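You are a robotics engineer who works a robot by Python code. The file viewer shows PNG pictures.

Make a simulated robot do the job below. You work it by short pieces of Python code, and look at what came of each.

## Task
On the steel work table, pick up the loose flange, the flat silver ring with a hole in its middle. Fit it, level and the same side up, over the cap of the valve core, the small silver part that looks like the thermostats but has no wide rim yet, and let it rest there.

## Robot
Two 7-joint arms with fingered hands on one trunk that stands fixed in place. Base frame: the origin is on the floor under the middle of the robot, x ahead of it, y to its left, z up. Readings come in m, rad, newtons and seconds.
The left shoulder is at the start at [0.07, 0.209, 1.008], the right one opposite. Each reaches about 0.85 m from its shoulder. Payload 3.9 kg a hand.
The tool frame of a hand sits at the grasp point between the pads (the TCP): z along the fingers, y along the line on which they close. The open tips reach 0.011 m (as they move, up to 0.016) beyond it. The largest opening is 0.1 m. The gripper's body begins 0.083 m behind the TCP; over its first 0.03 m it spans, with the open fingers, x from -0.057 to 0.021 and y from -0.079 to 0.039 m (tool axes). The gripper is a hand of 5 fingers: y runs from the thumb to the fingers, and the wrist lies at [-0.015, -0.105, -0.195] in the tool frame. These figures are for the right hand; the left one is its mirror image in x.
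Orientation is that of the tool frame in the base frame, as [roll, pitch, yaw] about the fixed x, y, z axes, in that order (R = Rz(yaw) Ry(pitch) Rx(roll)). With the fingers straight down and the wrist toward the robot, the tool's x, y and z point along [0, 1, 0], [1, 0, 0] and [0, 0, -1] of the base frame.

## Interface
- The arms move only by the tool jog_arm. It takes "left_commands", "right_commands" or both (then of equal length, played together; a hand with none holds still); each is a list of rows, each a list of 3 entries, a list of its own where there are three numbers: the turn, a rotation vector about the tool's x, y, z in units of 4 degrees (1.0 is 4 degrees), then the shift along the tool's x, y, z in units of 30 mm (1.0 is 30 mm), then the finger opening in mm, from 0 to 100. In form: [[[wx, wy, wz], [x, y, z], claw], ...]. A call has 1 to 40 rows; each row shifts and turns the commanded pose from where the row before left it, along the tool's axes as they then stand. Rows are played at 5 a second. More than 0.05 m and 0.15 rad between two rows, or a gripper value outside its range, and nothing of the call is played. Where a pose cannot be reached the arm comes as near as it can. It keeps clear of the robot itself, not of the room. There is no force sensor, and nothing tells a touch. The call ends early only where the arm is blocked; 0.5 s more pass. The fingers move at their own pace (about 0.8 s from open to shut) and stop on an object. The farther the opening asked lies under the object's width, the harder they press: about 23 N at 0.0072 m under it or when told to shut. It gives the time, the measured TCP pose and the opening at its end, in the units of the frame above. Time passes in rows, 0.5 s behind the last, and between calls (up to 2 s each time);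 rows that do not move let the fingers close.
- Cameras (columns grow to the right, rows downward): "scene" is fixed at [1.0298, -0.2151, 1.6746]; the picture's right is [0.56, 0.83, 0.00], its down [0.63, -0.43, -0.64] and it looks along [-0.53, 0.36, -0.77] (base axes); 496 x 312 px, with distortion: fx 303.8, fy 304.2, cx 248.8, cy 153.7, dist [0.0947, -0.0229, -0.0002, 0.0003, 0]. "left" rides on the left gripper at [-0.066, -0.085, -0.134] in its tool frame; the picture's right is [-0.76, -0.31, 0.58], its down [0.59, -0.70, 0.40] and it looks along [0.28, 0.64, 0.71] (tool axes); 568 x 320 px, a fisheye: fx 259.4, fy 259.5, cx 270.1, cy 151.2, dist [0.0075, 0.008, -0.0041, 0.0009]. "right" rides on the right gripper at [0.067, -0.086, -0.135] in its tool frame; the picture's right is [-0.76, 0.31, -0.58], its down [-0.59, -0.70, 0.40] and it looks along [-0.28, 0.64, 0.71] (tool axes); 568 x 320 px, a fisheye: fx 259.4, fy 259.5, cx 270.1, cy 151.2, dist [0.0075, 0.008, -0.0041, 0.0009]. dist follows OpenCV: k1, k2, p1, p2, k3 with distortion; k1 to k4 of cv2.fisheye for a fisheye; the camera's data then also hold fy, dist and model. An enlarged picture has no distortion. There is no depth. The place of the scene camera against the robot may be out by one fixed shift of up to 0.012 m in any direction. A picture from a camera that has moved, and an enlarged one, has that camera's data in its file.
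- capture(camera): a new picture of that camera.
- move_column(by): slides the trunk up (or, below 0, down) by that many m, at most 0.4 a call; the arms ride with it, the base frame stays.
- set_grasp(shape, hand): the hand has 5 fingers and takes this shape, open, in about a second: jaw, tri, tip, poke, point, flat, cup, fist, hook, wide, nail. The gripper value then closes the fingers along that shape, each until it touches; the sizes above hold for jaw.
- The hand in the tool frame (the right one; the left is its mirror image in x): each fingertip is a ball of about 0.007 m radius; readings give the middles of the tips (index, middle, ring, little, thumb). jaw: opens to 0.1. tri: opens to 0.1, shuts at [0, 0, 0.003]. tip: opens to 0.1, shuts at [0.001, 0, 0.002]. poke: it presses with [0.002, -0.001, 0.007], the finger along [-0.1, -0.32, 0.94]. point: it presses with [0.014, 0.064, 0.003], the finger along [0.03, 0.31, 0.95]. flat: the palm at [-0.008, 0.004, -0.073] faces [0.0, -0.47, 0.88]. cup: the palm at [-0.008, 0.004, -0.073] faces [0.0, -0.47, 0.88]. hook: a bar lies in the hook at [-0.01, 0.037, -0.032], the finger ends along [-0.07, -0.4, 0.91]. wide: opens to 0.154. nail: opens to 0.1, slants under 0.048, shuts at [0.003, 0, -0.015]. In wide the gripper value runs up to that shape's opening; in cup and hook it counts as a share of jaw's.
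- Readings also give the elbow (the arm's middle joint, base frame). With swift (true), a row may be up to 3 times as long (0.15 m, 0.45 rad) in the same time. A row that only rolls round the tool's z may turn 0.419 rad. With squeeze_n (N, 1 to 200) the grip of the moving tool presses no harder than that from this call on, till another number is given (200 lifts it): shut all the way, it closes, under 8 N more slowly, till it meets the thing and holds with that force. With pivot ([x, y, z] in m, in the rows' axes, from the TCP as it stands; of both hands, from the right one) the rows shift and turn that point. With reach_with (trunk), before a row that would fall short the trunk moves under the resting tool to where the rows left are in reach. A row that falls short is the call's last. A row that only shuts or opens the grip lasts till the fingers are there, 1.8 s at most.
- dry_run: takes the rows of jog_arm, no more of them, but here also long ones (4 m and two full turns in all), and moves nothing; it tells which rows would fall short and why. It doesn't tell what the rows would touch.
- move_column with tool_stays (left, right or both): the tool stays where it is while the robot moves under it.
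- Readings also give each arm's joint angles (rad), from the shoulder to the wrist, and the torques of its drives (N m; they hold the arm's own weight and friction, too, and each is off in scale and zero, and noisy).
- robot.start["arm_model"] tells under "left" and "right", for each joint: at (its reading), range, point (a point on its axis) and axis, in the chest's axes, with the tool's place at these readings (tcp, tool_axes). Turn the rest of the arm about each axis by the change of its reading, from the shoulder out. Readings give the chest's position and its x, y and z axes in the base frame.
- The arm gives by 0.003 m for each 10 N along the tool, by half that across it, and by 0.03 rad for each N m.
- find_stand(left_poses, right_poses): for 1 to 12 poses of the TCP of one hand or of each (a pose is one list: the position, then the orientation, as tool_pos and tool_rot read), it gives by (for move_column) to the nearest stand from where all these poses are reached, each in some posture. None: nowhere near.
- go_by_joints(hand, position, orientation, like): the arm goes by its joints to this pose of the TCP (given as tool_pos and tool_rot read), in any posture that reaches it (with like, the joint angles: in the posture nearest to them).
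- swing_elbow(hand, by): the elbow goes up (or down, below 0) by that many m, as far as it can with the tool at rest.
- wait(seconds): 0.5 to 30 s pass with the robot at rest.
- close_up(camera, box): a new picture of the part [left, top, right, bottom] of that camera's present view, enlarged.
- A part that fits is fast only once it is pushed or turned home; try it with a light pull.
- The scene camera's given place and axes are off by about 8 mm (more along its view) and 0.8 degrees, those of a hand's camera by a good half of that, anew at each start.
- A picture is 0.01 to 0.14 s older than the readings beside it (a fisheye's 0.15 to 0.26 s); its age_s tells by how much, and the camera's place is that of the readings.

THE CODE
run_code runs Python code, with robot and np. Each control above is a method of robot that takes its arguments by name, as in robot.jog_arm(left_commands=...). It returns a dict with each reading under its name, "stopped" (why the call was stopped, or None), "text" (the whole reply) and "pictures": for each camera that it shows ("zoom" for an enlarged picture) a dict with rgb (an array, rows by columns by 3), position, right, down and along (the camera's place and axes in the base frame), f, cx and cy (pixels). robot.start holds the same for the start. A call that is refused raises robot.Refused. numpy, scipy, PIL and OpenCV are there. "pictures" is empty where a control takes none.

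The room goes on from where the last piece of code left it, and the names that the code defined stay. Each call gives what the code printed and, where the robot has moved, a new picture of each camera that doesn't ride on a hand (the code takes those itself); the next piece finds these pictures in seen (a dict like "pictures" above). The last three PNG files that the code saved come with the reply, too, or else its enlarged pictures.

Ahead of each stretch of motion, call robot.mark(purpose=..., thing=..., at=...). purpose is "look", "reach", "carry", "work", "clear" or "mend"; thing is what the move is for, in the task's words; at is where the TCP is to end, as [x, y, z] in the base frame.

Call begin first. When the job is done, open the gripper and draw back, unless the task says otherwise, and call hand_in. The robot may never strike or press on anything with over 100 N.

Request:
begin()

```text
The code runs in /workdir/runs/start0.
time: 0.0
left_tool_pos: [0.4919, 0.3403, 1.1544]
left_tool_rot: [-3.14, 0.0, 1.713]
left_finger_gap: 0.0997
left_shape: jaw
left_fingertips: [[-0.0059, 0.0551, 0.0], [0.0108, 0.0573, 0.0035], [0.0278, 0.0579, -0.0001], [0.0427, 0.0536, -0.0209], [-0.0005, -0.0584, 0.003]]
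left_joint angles: [2.96, 1.028, 0.824, 1.574, -0.702, -1.857, 1.101]
left_joint torques: [10.43, -8.89, 5.97, -4.69, -0.36, 0.25, 0.01]
left_elbow: [0.1209, 0.4416, 1.1717]
right_tool_pos: [0.5149, -0.1477, 1.2584]
right_tool_rot: [3.141, 0.0, 1.714]
right_finger_gap: 0.1
right_shape: jaw
right_fingertips: [[0.0064, 0.0559, -0.0005], [-0.0116, 0.0565, 0.0032], [-0.0285, 0.0565, 0.0001], [-0.0427, 0.0533, -0.0211], [0.0, -0.0582, 0.0021]]
right_joint angles: [2.953, 0.333, 0.649, 1.115, -0.082, -1.695, 0.77]
right_joint torques: [9.39, -0.9, 3.57, -6.51, -0.11, 0.41, 0.12]
right_elbow: [0.1435, -0.2867, 1.2795]
trunk travel left (down, up): [-0.65, 0.19]
chest position: [-0.0005, 0.0004, 1.0085]
chest axes: [[1.0, 0.0, 0.0], [0.0, 1.0, 0.0], [0.0, 0.0, 1.0]]
at 0 s; pictures: scene
```

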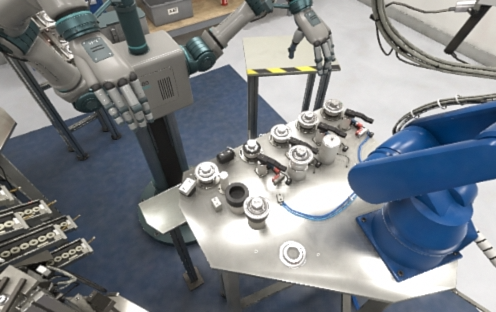

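```python
from PIL import Image
import json
print(robot.start.keys())
for k,v in robot.start.items():
    if k!='pictures': print(k, v if k!='text' else '')
p=robot.start['pictures']['scene']
print({k:v for k,v in p.items() if k!='rgb'})
z=robot.close_up(camera='scene',box=[160,80,400,290])
z2=robot.close_up(camera='scene',box=[250,215,340,285])
z3=robot.close_up(camera='scene',box=[190,120,320,235])
for i,q in enumerate([z,z2,z3]):
    pp=q['pictures']['zoom']; print({k:v for k,v in pp.items() if k!='rgb'},pp['rgb'].shape)
    Image.fromarray(pp['rgb']).save(f'z{i}.png')
```

```text
dict_keys(['stopped', 'text', 'time', 'left_tool_pos', 'left_tool_rot', 'left_finger_gap', 'left_shape', 'left_fingertips', 'left_joint angles', 'left_joint torques', 'left_elbow', 'right_tool_pos', 'right_tool_rot', 'right_finger_gap', 'right_shape', 'right_fingertips', 'right_joint angles', 'right_joint torques', 'right_elbow', 'trunk travel left (down, up)', 'chest position', 'chest axes', 'pictures', 'arm_model'])
stopped None
text 
time 0.0
left_tool_pos [0.4919, 0.3403, 1.1544]
left_tool_rot [-3.14, 0.0, 1.713]
left_finger_gap 0.0997
left_shape jaw
left_fingertips [[-0.0059, 0.0551, 0.0], [0.0108, 0.0573, 0.0035], [0.0278, 0.0579, -0.0001], [0.0427, 0.0536, -0.0209], [-0.0005, -0.0584, 0.003]]
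left_joint angles [2.96, 1.028, 0.824, 1.574, -0.702, -1.857, 1.101]
left_joint torques [10.43, -8.89, 5.97, -4.69, -0.36, 0.25, 0.01]
left_elbow [0.1209, 0.4416, 1.1717]
right_tool_pos [0.5149, -0.1477, 1.2584]
right_tool_rot [3.141, 0.0, 1.714]
right_finger_gap 0.1
right_shape jaw
right_fingertips [[0.0064, 0.0559, -0.0005], [-0.0116, 0.0565, 0.0032], [-0.0285, 0.0565, 0.0001], [-0.0427, 0.0533, -0.0211], [0.0, -0.0582, 0.0021]]
right_joint angles [2.953, 0.333, 0.649, 1.115, -0.082, -1.695, 0.77]
right_joint torques [9.39, -0.9, 3.57, -6.51, -0.11, 0.41, 0.12]
right_elbow [0.1435, -0.2867, 1.2795]
trunk travel left (down, up) [-0.65, 0.19]
chest position [-0.0005, 0.0004, 1.0085]
chest axes [[1.0, 0.0, 0.0], [0.0, 1.0, 0.0], [0.0, 0.0, 1.0]]
arm_model {'left': {'at': [2.96008, 1.02852, 0.82362, 1.57464, -0.70215, -1.85668, 1.10165], 'range': [[-1.15192, 2.96706], [-0.40143, 2.56563], [-2.56563, 2.56563], [0.03491, 2.51327], [-2.86234, 2.86234], [-2.86234, 2.86234], [-3.00197, 3.00197]], 'point': [[0.07, 0.1395, 0.0], [0.07, 0.2087, 0.0], [0.078, 0.2828, 0.0439], [0.12, 0.4443, 0.161], [0.2071, 0.4285, 0.2293], [0.3861, 0.341, 0.3423], [0.4189, 0.3458, 0.2984]], 'axis': [[0.0, -1.0, 0.0], [-0.9836, 0.0, 0.1806], [-0.0932, -0.8565, -0.5076], [0.6165, 0.3507, -0.7049], [-0.7815, 0.3818, -0.4935], [-0.8522, -0.5191, -0.0657], [-0.5958, -0.0864, 0.7985]], 'slides': [False, False, False, False, False, False, False], 'tcp': [0.4925, 0.3413, 0.1474], 'tool_axes': [[-0.1434, 0.9897, 0.0], [0.9897, 0.1434, 0.0003], [0.0003, 0.0001, -1.0]]}, 'right': {'at': [2.95362, 0.33388, 0.64996, 1.11596, -0.08221, -1.69419, 0.77056], 'range': [[-1.15192, 2.96706], [-0.40143, 2.56563], [-2.56563, 2.56563], [0.03491, 2.51327], [-2.86234, 2.86234], [-2.86234, 2.86234], [-3.00197, 3.00197]], 'point':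 [[0.07, -0.1395, 0.0], [0.07, -0.2088, 0.0], [0.0852, -0.2371, 0.0802], [0.1452, -0.2862, 0.2688], [0.2269, -0.2626, 0.3413], [0.4132, -0.1779, 0.4442], [0.446, -0.1732, 0.4003]], 'axis': [[0.0, -1.0, 0.0], [0.9824, 0.0, -0.1869], [0.1766, -0.3278, 0.9281], [-0.5457, 0.7521, 0.3695], [0.8135, 0.3696, 0.4491], [0.8635, -0.503, -0.0364], [0.5958, 0.0861, -0.7985]], 'slides': [False, False, False, False, False, False, False], 'tcp': [0.5152, -0.148, 0.2493], 'tool_axes': [[-0.143, 0.9897, 0.0001], [0.9897, 0.143, 0.0002], [0.0002, 0.0001, -1.0]]}}
{'position': array([ 1.0298, -0.2151,  1.6746]), 'right': array([0.5638, 0.8259, 0.    ]), 'down': array([ 0.6345, -0.4331, -0.6402]), 'along': array([-0.5288,  0.3609, -0.7682]), 'f': 303.8, 'cx': 248.8, 'cy': 153.7, 'fy': 304.2, 'dist': array([ 0.0947, -0.0229, -0.0002,  0.0003,  0.    ]), 'model': 'radial', 'age_s': 0.039}
{'position': array([ 1.0298, -0.2151,  1.6746]), 'right': array([0.5638, 0.8259, 0.    ]), 'down': array([ 0.6345, -0.4331, -0.6402]), 'along': array([-0.5288,  0.3609, -0.7682]), 'f': 457.9, 'cx': 202.7, 'cy': 110.1, 'age_s': 0.039} (312, 496, 3)
{'position': array([ 1.0298, -0.2151,  1.6746]), 'right': array([0.5638, 0.8259, 0.    ]), 'down': array([ 0.6345, -0.4331, -0.6402]), 'along': array([-0.5288,  0.3609, -0.7682]), 'f': 1381.2, 'cx': 40.4, 'cy': -275.1, 'age_s': 0.039} (312, 496, 3)
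{'position': array([ 1.0298, -0.2151,  1.6746]), 'right': array([0.5638, 0.8259, 0.    ]), 'down': array([ 0.6345, -0.4331, -0.6402]), 'along': array([-0.5288,  0.3609, -0.7682]), 'f': 828.7, 'cx': 231.3, 'cy': 91.5, 'age_s': 0.039} (312, 496, 3)
at 0 s; pictures: z0.png, z1.png, z2.png
```

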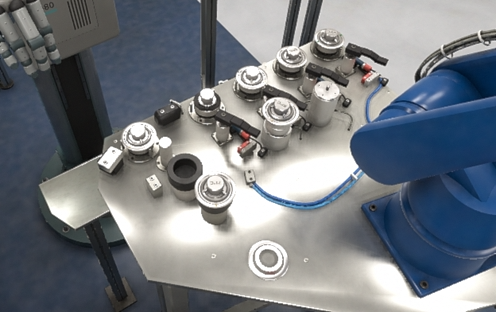

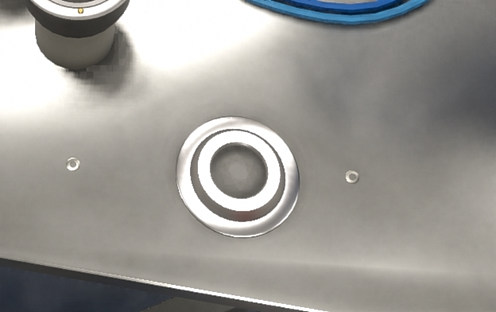

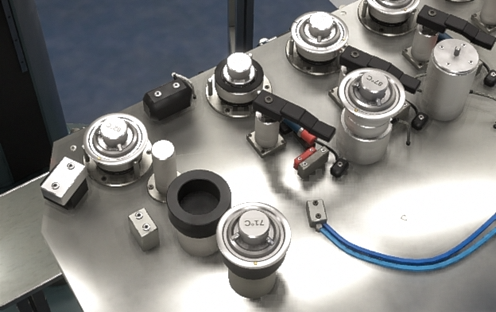

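```python
def zoom(cam,box,name,scale=2):
    q=robot.close_up(camera=cam,box=box)['pictures']['zoom']
    im=Image.fromarray(q['rgb']); im=im.resize((im.width*scale,im.height*scale),Image.BICUBIC); im.save(name)
    print(name,{k:v for k,v in q.items() if k!='rgb'})
    return q
zA=zoom('scene',[215,125,295,175],'a.png')
zB=zoom('scene',[252,228,332,278],'b.png')
zC=zoom('scene',[260,90,380,180],'c.png')
```

```text
a.png {'position': array([ 1.0298, -0.2151,  1.6746]), 'right': array([0.5638, 0.8259, 0.    ]), 'down': array([ 0.6345, -0.4331, -0.6402]), 'along': array([-0.5288,  0.3609, -0.7682]), 'f': 1887.3, 'cx': 209.6, 'cy': 178.7, 'age_s': 0.039}
b.png {'position': array([ 1.0298, -0.2151,  1.6746]), 'right': array([0.5638, 0.8259, 0.    ]), 'down': array([ 0.6345, -0.4331, -0.6402]), 'along': array([-0.5288,  0.3609, -0.7682]), 'f': 1906.3, 'cx': -19.6, 'cy': -458.2, 'age_s': 0.039}
c.png {'position': array([ 1.0298, -0.2151,  1.6746]), 'right': array([0.5638, 0.8259, 0.    ]), 'down': array([ 0.6345, -0.4331, -0.6402]), 'along': array([-0.5288,  0.3609, -0.7682]), 'f': 1056.1, 'cx': 4.3, 'cy': 220.2, 'age_s': 0.039}
at 0 s; pictures: a.png, b.png, c.png
```

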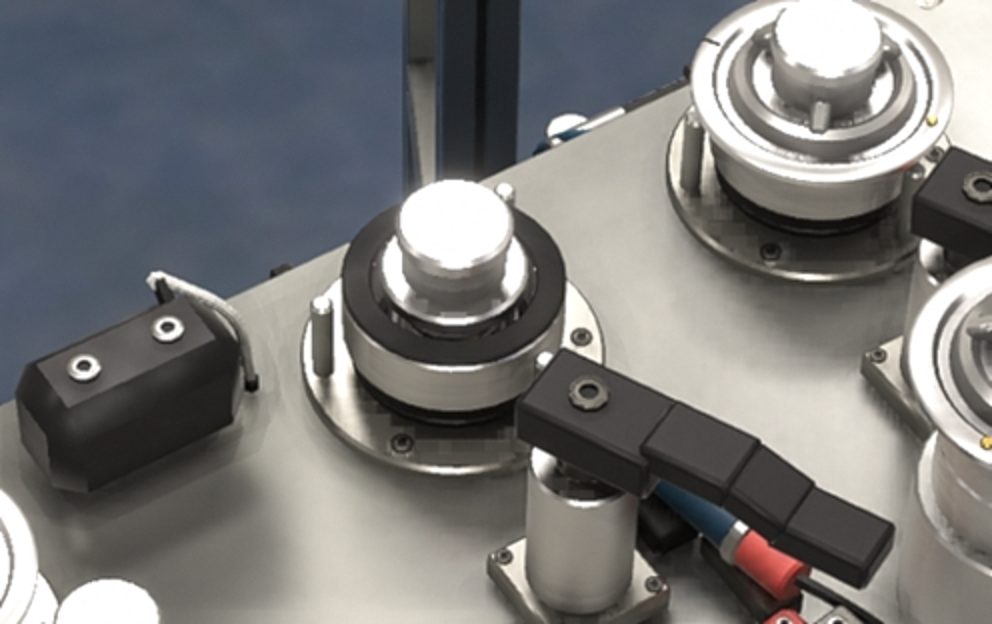

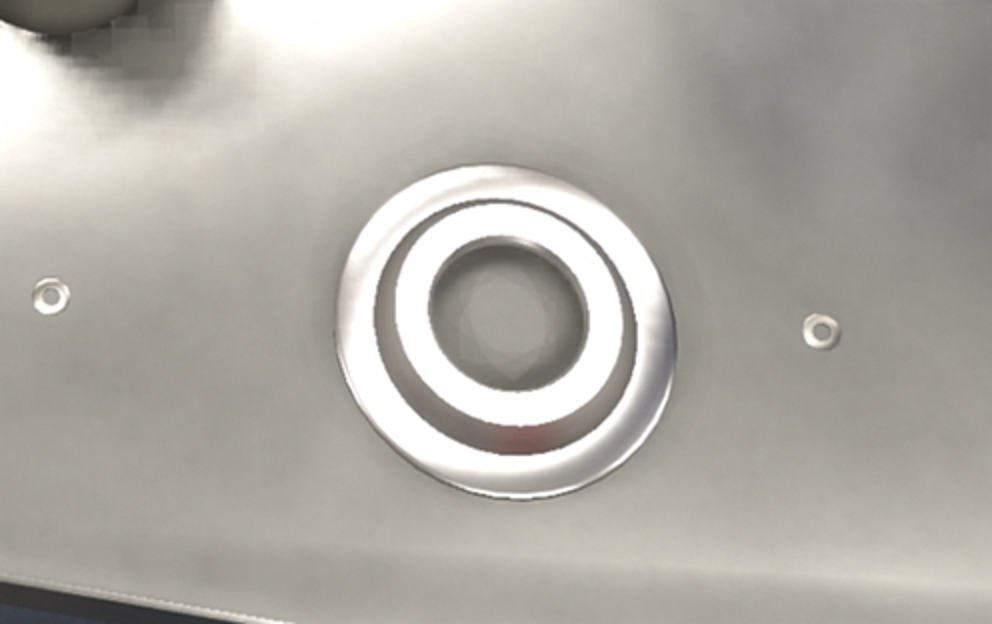

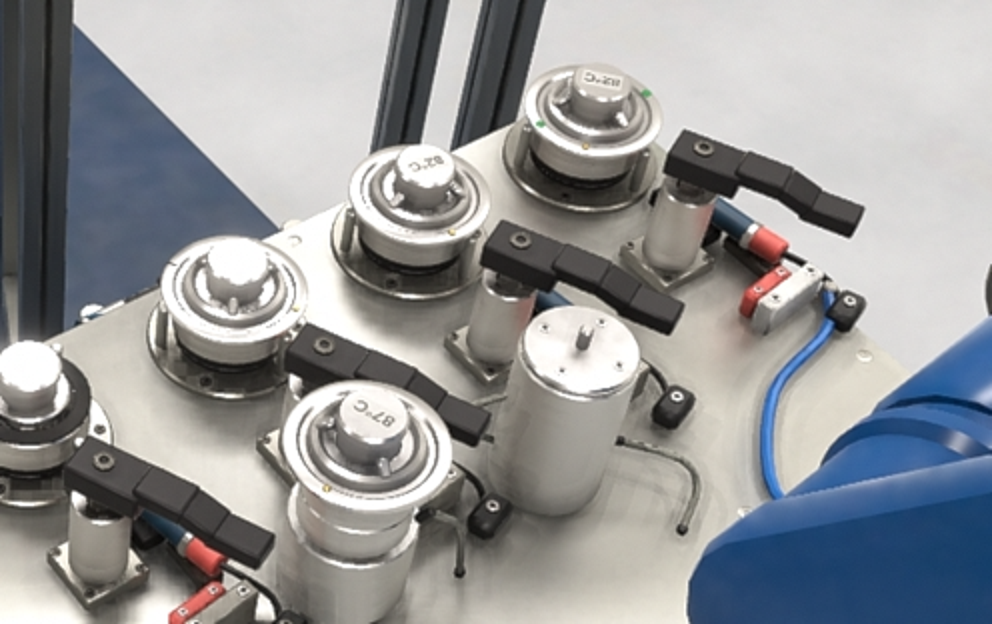

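```python
def cap(cam,name,scale=2):
    q=robot.capture(camera=cam)['pictures'][cam]
    im=Image.fromarray(q['rgb']); im=im.resize((im.width*scale,im.height*scale),Image.BICUBIC); im.save(name)
    print(name,{k:v for k,v in q.items() if k!='rgb'})
    return q
L0=cap('left','l.png');R0=cap('right','r.png');S0=cap('scene','s.png',3)
```

```text
l.png {'position': array([0.4164, 0.263 , 1.2886]), 'right': array([-0.1945, -0.7932, -0.5771]), 'down': array([-0.7805,  0.4815, -0.3987]), 'along': array([ 0.5941,  0.3729, -0.7127]), 'f': 259.4, 'cx': 270.1, 'cy': 151.2, 'fy': 259.5, 'dist': array([ 0.0075,  0.008 , -0.0041,  0.0009]), 'model': 'fisheye', 'age_s': 0.209}
r.png {'position': array([ 0.4204, -0.0935,  1.392 ]), 'right': array([ 0.4106, -0.7062,  0.5769]), 'down': array([-0.6125, -0.6823, -0.3992]), 'along': array([ 0.6755, -0.1895, -0.7126]), 'f': 259.4, 'cx': 270.1, 'cy': 151.2, 'fy': 259.5, 'dist': array([ 0.0075,  0.008 , -0.0041,  0.0009]), 'model': 'fisheye', 'age_s': 0.22}
s.png {'position': array([ 1.0298, -0.2151,  1.6746]), 'right': array([0.5638, 0.8259, 0.    ]), 'down': array([ 0.6345, -0.4331, -0.6402]), 'along': array([-0.5288,  0.3609, -0.7682]), 'f': 303.8, 'cx': 248.8, 'cy': 153.7, 'fy': 304.2, 'dist': array([ 0.0947, -0.0229, -0.0002,  0.0003,  0.    ]), 'model': 'radial', 'age_s': 0.039}
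at 0 s; pictures: l.png, r.png, s.png
```

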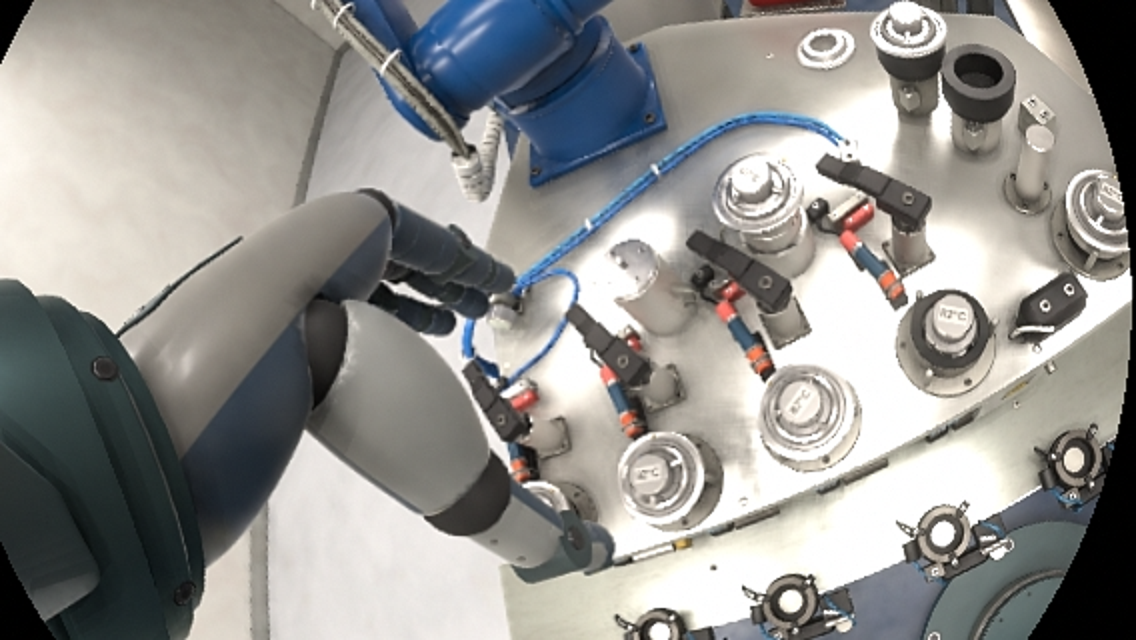

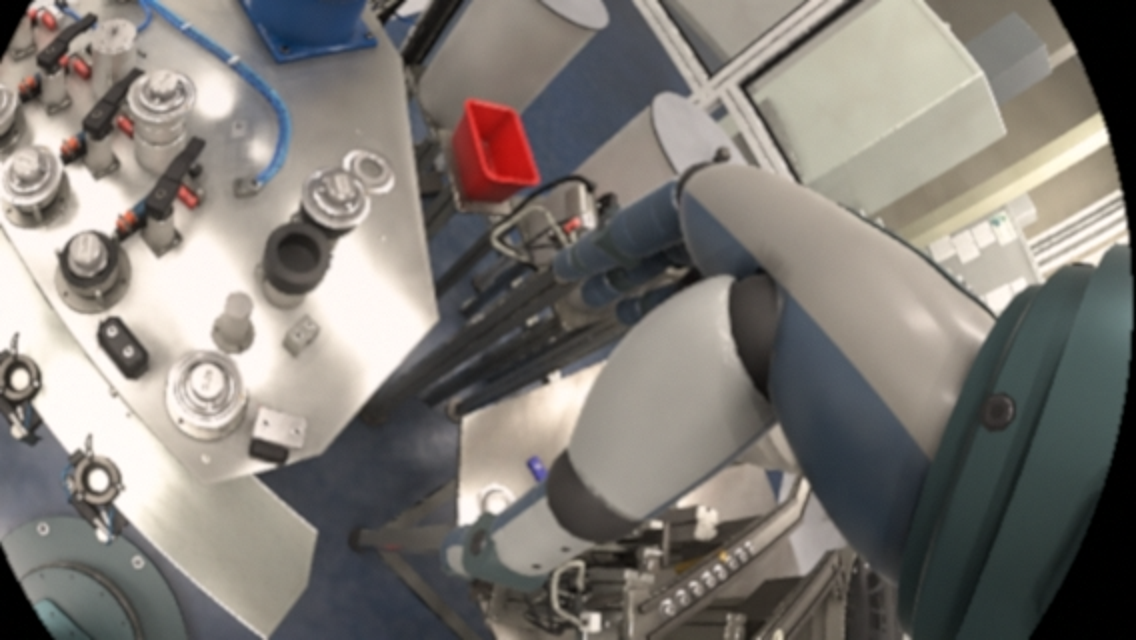

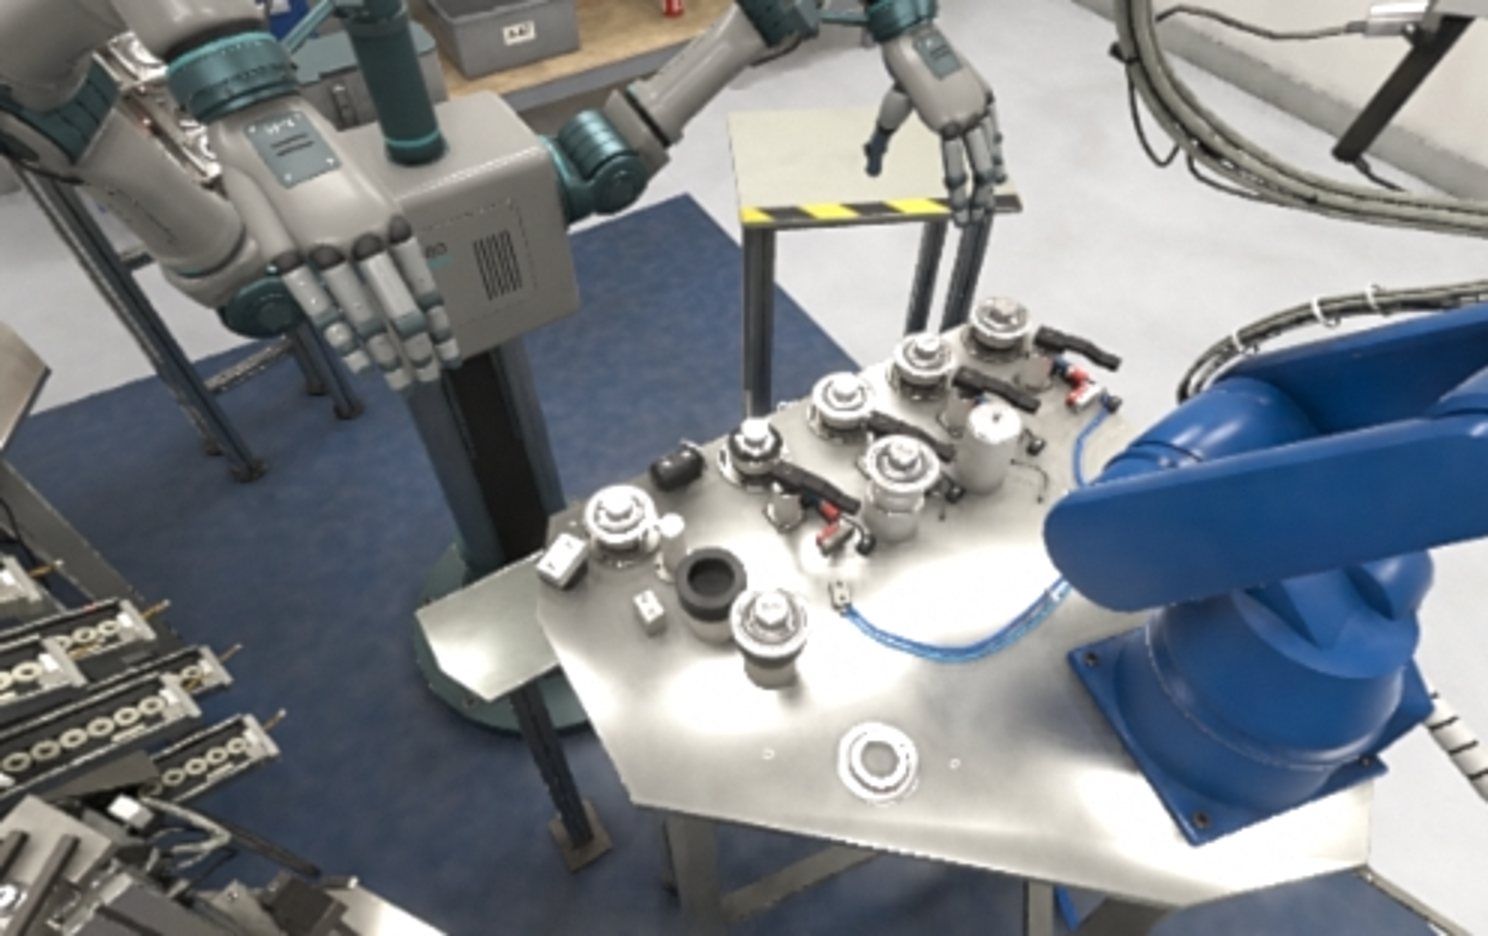

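```python
zL1=zoom('left',[385,5,445,43],'a.png')
zL2=zoom('left',[435,135,515,200],'b.png')
zR1=zoom('right',[150,62,215,110],'c.png')
```

```text
a.png {'position': array([0.4164, 0.263 , 1.2886]), 'right': array([-0.1945, -0.7932, -0.5771]), 'down': array([-0.7805,  0.4815, -0.3987]), 'along': array([ 0.5941,  0.3729, -0.7127]), 'f': 1396.4, 'cx': -704.8, 'cy': 1147.2, 'age_s': 0.209}
b.png {'position': array([0.4164, 0.263 , 1.2886]), 'right': array([-0.1945, -0.7932, -0.5771]), 'down': array([-0.7805,  0.4815, -0.3987]), 'along': array([ 0.5941,  0.3729, -0.7127]), 'f': 883.5, 'cx': -649.5, 'cy': 202.1, 'age_s': 0.209}
c.png {'position': array([ 0.4204, -0.0935,  1.392 ]), 'right': array([ 0.4106, -0.7062,  0.5769]), 'down': array([-0.6125, -0.6823, -0.3992]), 'along': array([ 0.6755, -0.1895, -0.7126]), 'f': 1877.7, 'cx': 976.0, 'cy': 798.7, 'age_s': 0.22}
at 0 s; pictures: a.png, b.png, c.png
```

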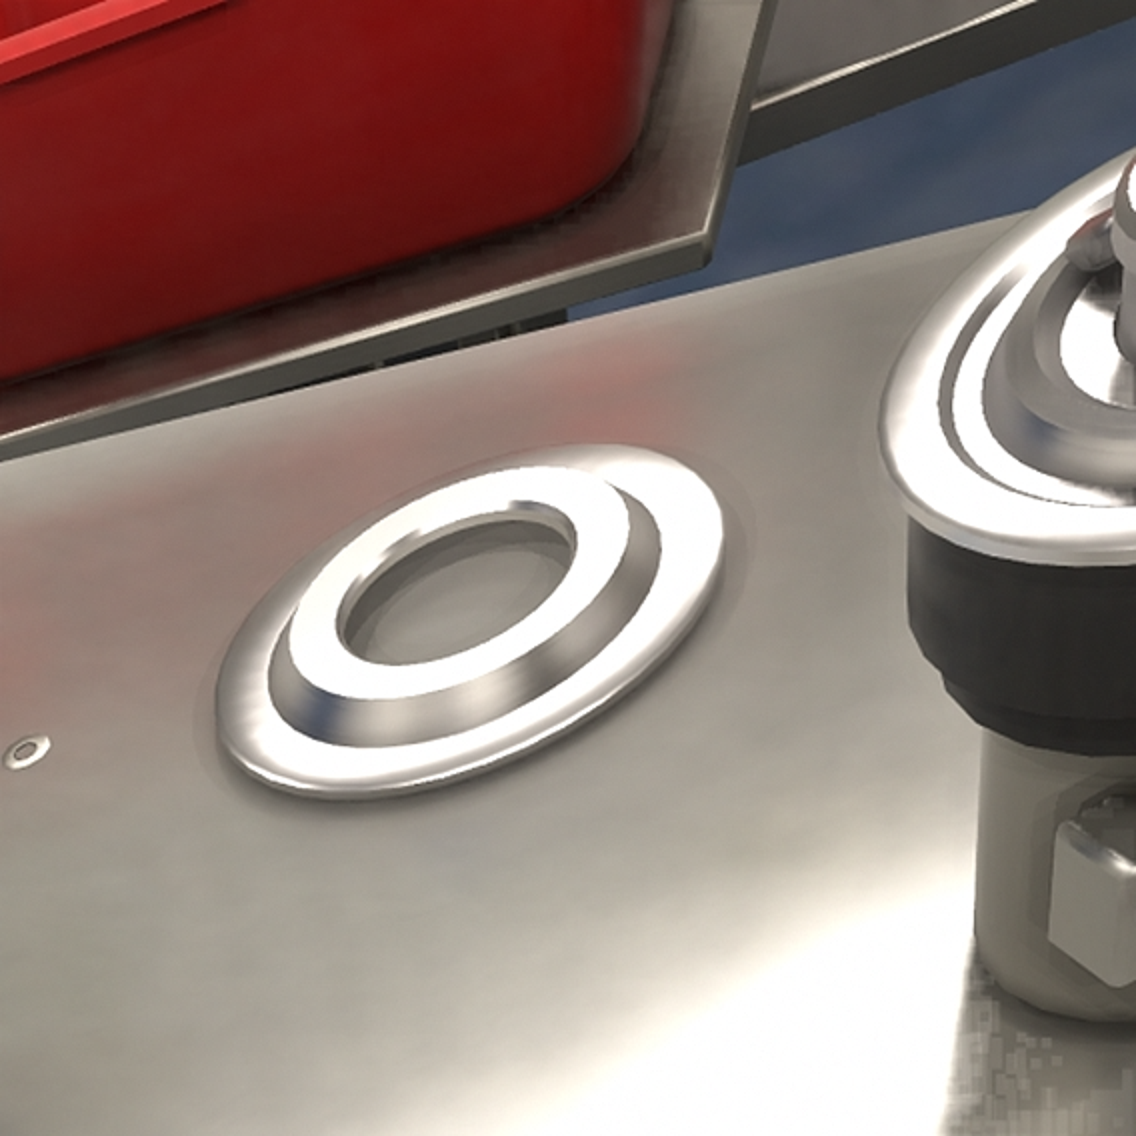

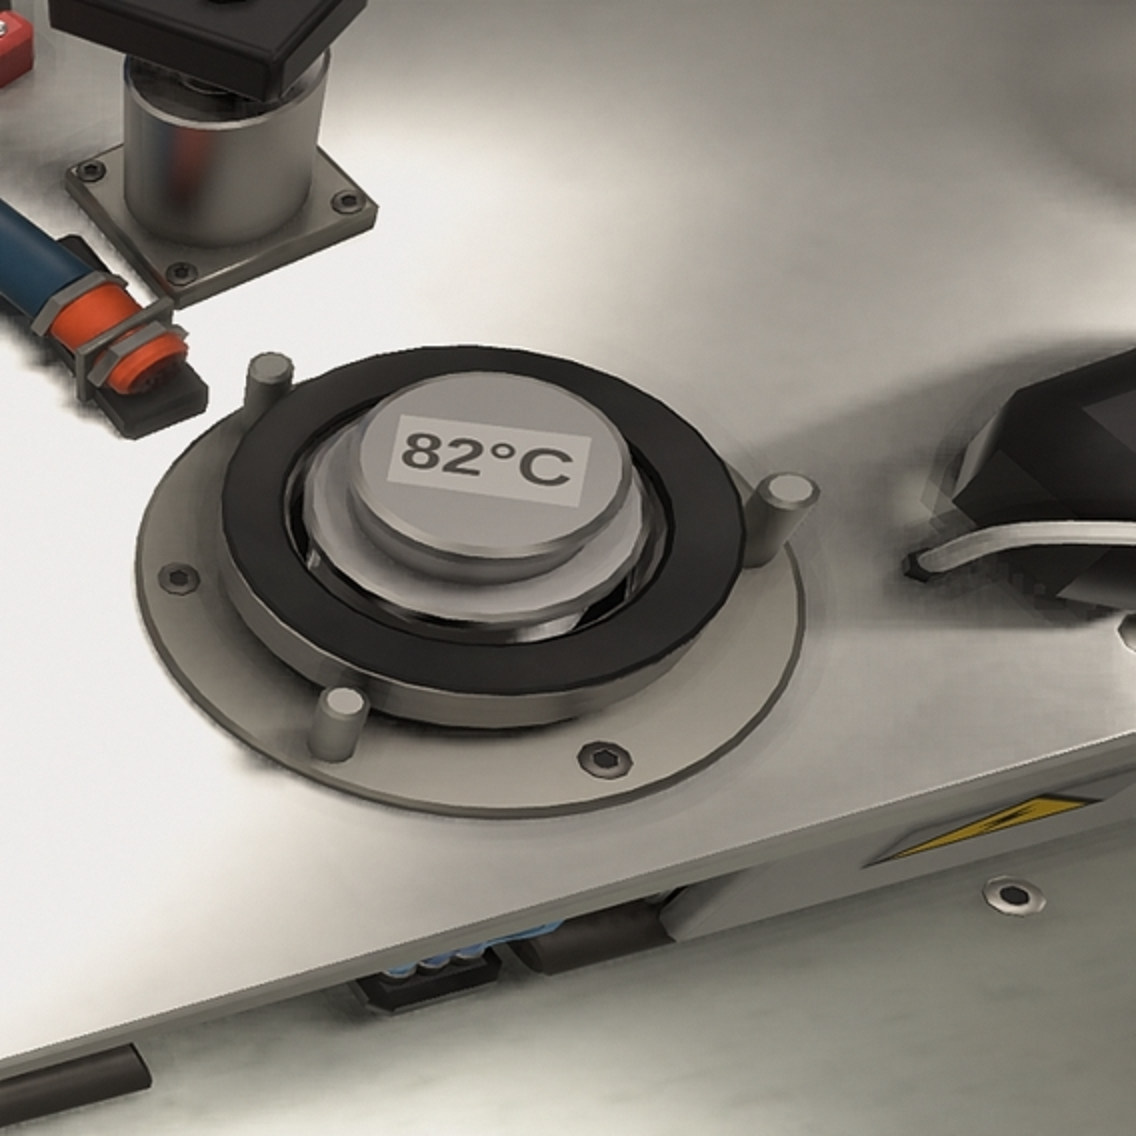

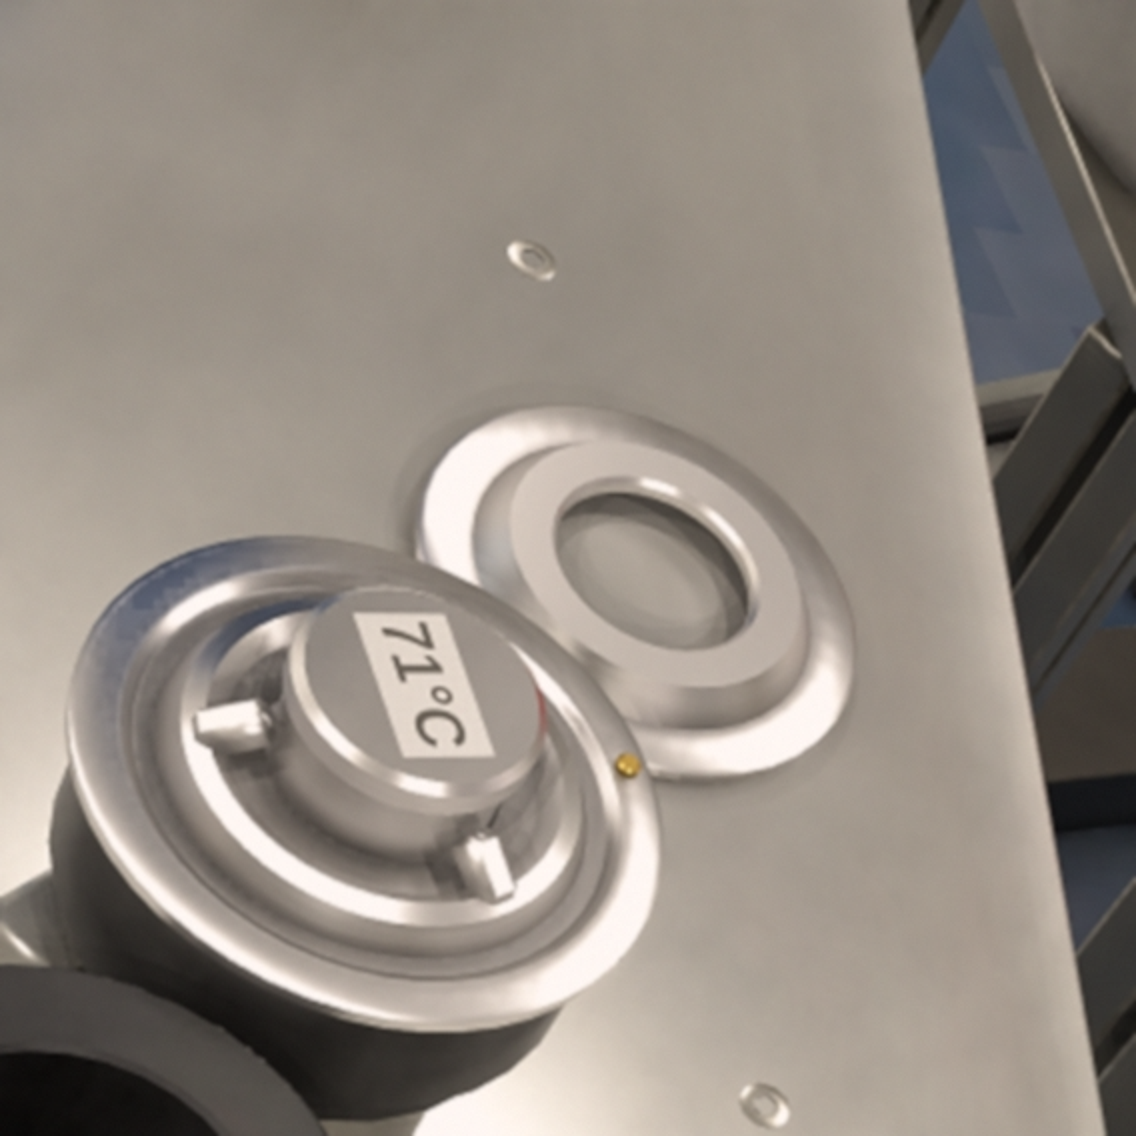

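```python
zR2=zoom('right',[10,105,90,160],'d.png')
zL3=zoom('left',[350,0,560,120],'e.png')
```

```text
d.png {'position': array([ 0.4204, -0.0935,  1.392 ]), 'right': array([ 0.4106, -0.7062,  0.5769]), 'down': array([-0.6125, -0.6823, -0.3992]), 'along': array([ 0.6755, -0.1895, -0.7126]), 'f': 782.4, 'cx': 1215.1, 'cy': 371.6, 'age_s': 0.22}
e.png {'position': array([0.4164, 0.263 , 1.2886]), 'right': array([-0.1945, -0.7932, -0.5771]), 'down': array([-0.7805,  0.4815, -0.3987]), 'along': array([ 0.5941,  0.3729, -0.7127]), 'f': 281.2, 'cx': -35.2, 'cy': 602.8, 'age_s': 0.209}
at 0 s; pictures: d.png, e.png
```

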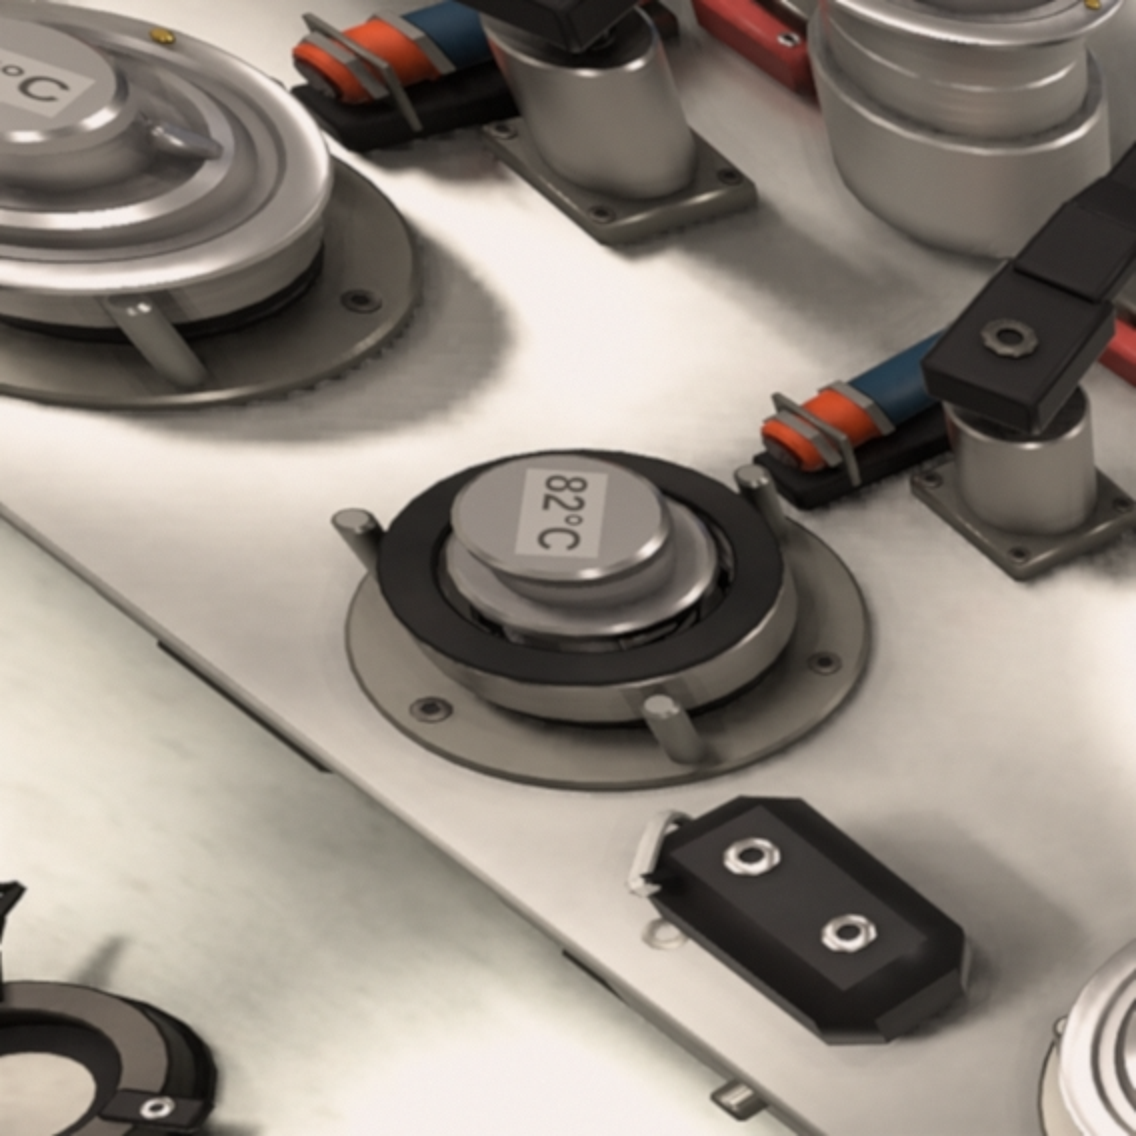

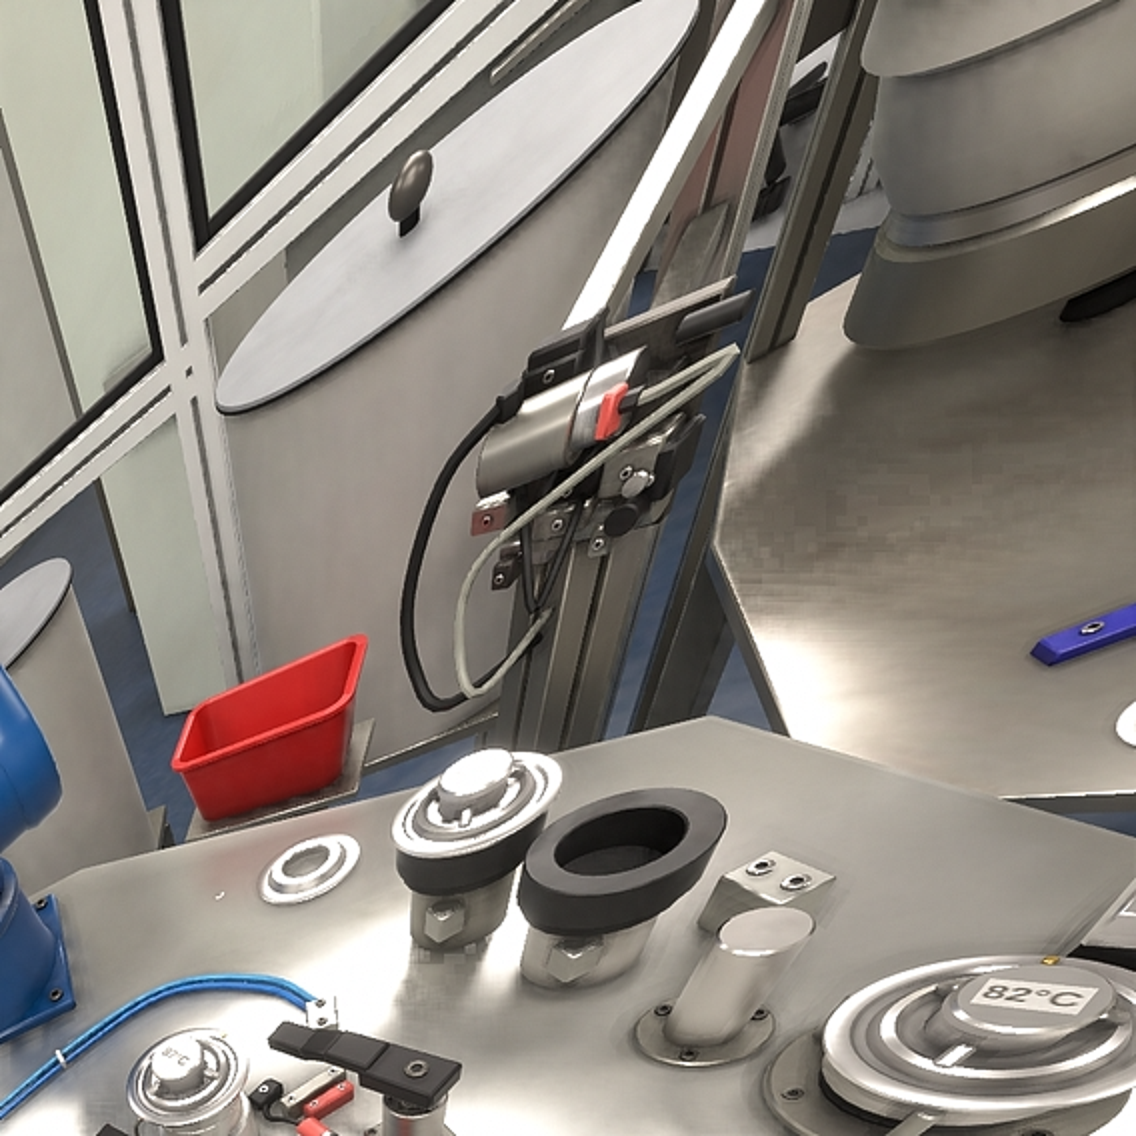

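```python
import cv2
from scipy.spatial.transform import Rotation as Rot
from scipy.optimize import least_squares
np.set_printoptions(precision=4,suppress=True)
def ray(q,x,y,scale=2):
    u=(x+0.5)/scale-0.5; v=(y+0.5)/scale-0.5
    if 'model' in q and q.get('dist') is not None:
        K=np.array([[q['f'],0,q['cx']],[0,q['fy'],q['cy']],[0,0,1]])
        pt=np.array([[[u,v]]],float)
        if q['model']=='fisheye': a,b=cv2.fisheye.undistortPoints(pt,K,np.array(q['dist'],float))[0,0]
        else: a,b=cv2.undistortPoints(pt,K,np.array(q['dist'],float))[0,0]
    else:
        a=(u-q['cx'])/q['f']; b=(v-q['cy'])/q['f']
    d=a*np.array(q['right'])+b*np.array(q['down'])+np.array(q['along'])
    return np.array(q['position']),d/np.linalg.norm(d)
def tri(rs):
    A=np.zeros((3,3));b=np.zeros(3)
    for o,d in rs:
        M=np.eye(3)-np.outer(d,d);A+=M;b+=M@o
    p=np.linalg.solve(A,b)
    return p,[round(float(np.linalg.norm(np.cross(p-o,d))),4) for o,d in rs]
def onz(r,z):
    o,d=r; return o+d*(z-o[2])/d[2]
def proj(q,P,scale=2):
    P=np.atleast_2d(P)-np.array(q['position'])
    C=np.stack([P@np.array(q['right']),P@np.array(q['down']),P@np.array(q['along'])],1)
    if 'model' in q and q.get('dist') is not None:
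        K=np.array([[q['f'],0,q['cx']],[0,q['fy'],q['cy']],[0,0,1]])
        if q['model']=='fisheye':
            r=np.hypot(C[:,0],C[:,1]);th=np.arctan2(r,C[:,2]);k=q['dist']
            td=th*(1+k[0]*th**2+k[1]*th**4+k[2]*th**6+k[3]*th**8)
            uv=np.stack([q['f']*td*C[:,0]/r+q['cx'],q['fy']*td*C[:,1]/r+q['cy']],1)
        else: uv=cv2.projectPoints(C,np.zeros(3),np.zeros(3),K,np.array(q['dist'],float))[0][:,0]
    else:
        uv=np.stack([q['f']*C[:,0]/C[:,2]+q['cx'],q['f']*C[:,1]/C[:,2]+q['cy']],1)
    return (uv+0.5)*scale-0.5
F={'cap':[ray(zL2,490,460),ray(zR2,562,513),ray(zA,455,222)],
'fltop':[ray(zL1,458.5,582.5),ray(zR1,657.5,564),ray(zB,509.5,315)],
'screw1':[ray(zL1,26,751),ray(zR1,531,260),ray(zB,821,331)],
'bolt':[ray(zL2,179,578),ray(zR2,824,662),ray(zA,402,442)],
'boltb':[ray(zL2,604,759),ray(zR2,431,709)],
'pinA':[ray(zL2,790,490),ray(zR2,662,707),ray(zA,321,302)],
'pinB':[ray(zL2,345,701),ray(zR2,354,519),ray(zA,505,190)],
'pinC':[ray(zL2,270,365),ray(zR2,751,475),ray(zA,545,360)],
}
for k,v in F.items():
    print(k,tri(v),tri(v[:2]))
```

```text
cap (array([0.5087, 0.1543, 0.9576]), [0.0042, 0.0034, 0.0038]) (array([0.5121, 0.1555, 0.9493]), [0.0009, 0.0009])
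fltop (array([0.8414, 0.0548, 0.9058]), [0.0047, 0.0044, 0.0037]) (array([0.8516, 0.0551, 0.8969]), [0.002, 0.002])
screw1 (array([0.8782, 0.1091, 0.8973]), [0.0044, 0.0044, 0.0033]) (array([0.8889, 0.1103, 0.8886]), [0.002, 0.002])
bolt (array([0.526 , 0.152 , 0.8752]), [0.0308, 0.0177, 0.0262]) (array([0.5531, 0.1678, 0.8057]), [0.0021, 0.0021])
boltb (array([0.4782, 0.1566, 0.8974]), [0.0013, 0.0013]) (array([0.4782, 0.1566, 0.8974]), [0.0013, 0.0013])
pinA (array([0.4958, 0.1222, 0.9337]), [0.0055, 0.0042, 0.0049]) (array([0.4997, 0.123 , 0.9228]), [0.0011, 0.0011])
pinB (array([0.4901, 0.183 , 0.9348]), [0.0042, 0.0038, 0.0038]) (array([0.4933, 0.1845, 0.9252]), [0.0011, 0.0011])
pinC (array([0.5428, 0.1591, 0.9336]), [0.0044, 0.0036, 0.0038]) (array([0.547 , 0.1605, 0.9244]), [0.0008, 0.0008])
at 0 s; pictures: none, as the robot has not moved
```

```python
zL4=zoom('left',[140,0,400,120],'a.png')
zR4=zoom('right',[60,0,260,100],'b.png')
zS4=zoom('scene',[300,0,496,290],'c.png',3)
```

```text
a.png {'position': array([0.4164, 0.263 , 1.2886]), 'right': array([-0.1945, -0.7932, -0.5771]), 'down': array([-0.7805,  0.4815, -0.3987]), 'along': array([ 0.5941,  0.3729, -0.7127]), 'f': 455.0, 'cx': 284.0, 'cy': 476.5, 'age_s': 0.209}
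b.png {'position': array([ 0.4204, -0.0935,  1.392 ]), 'right': array([ 0.4106, -0.7062,  0.5769]), 'down': array([-0.6125, -0.6823, -0.3992]), 'along': array([ 0.6755, -0.1895, -0.7126]), 'f': 478.6, 'cx': 586.7, 'cy': 542.6, 'age_s': 0.22}
c.png {'position': array([ 1.0298, -0.2151,  1.6746]), 'right': array([0.5638, 0.8259, 0.    ]), 'down': array([ 0.6345, -0.4331, -0.6402]), 'along': array([-0.5288,  0.3609, -0.7682]), 'f': 334.2, 'cx': 222.8, 'cy': 164.7, 'age_s': 0.039}
at 0 s; pictures: a.png, b.png, c.png
```

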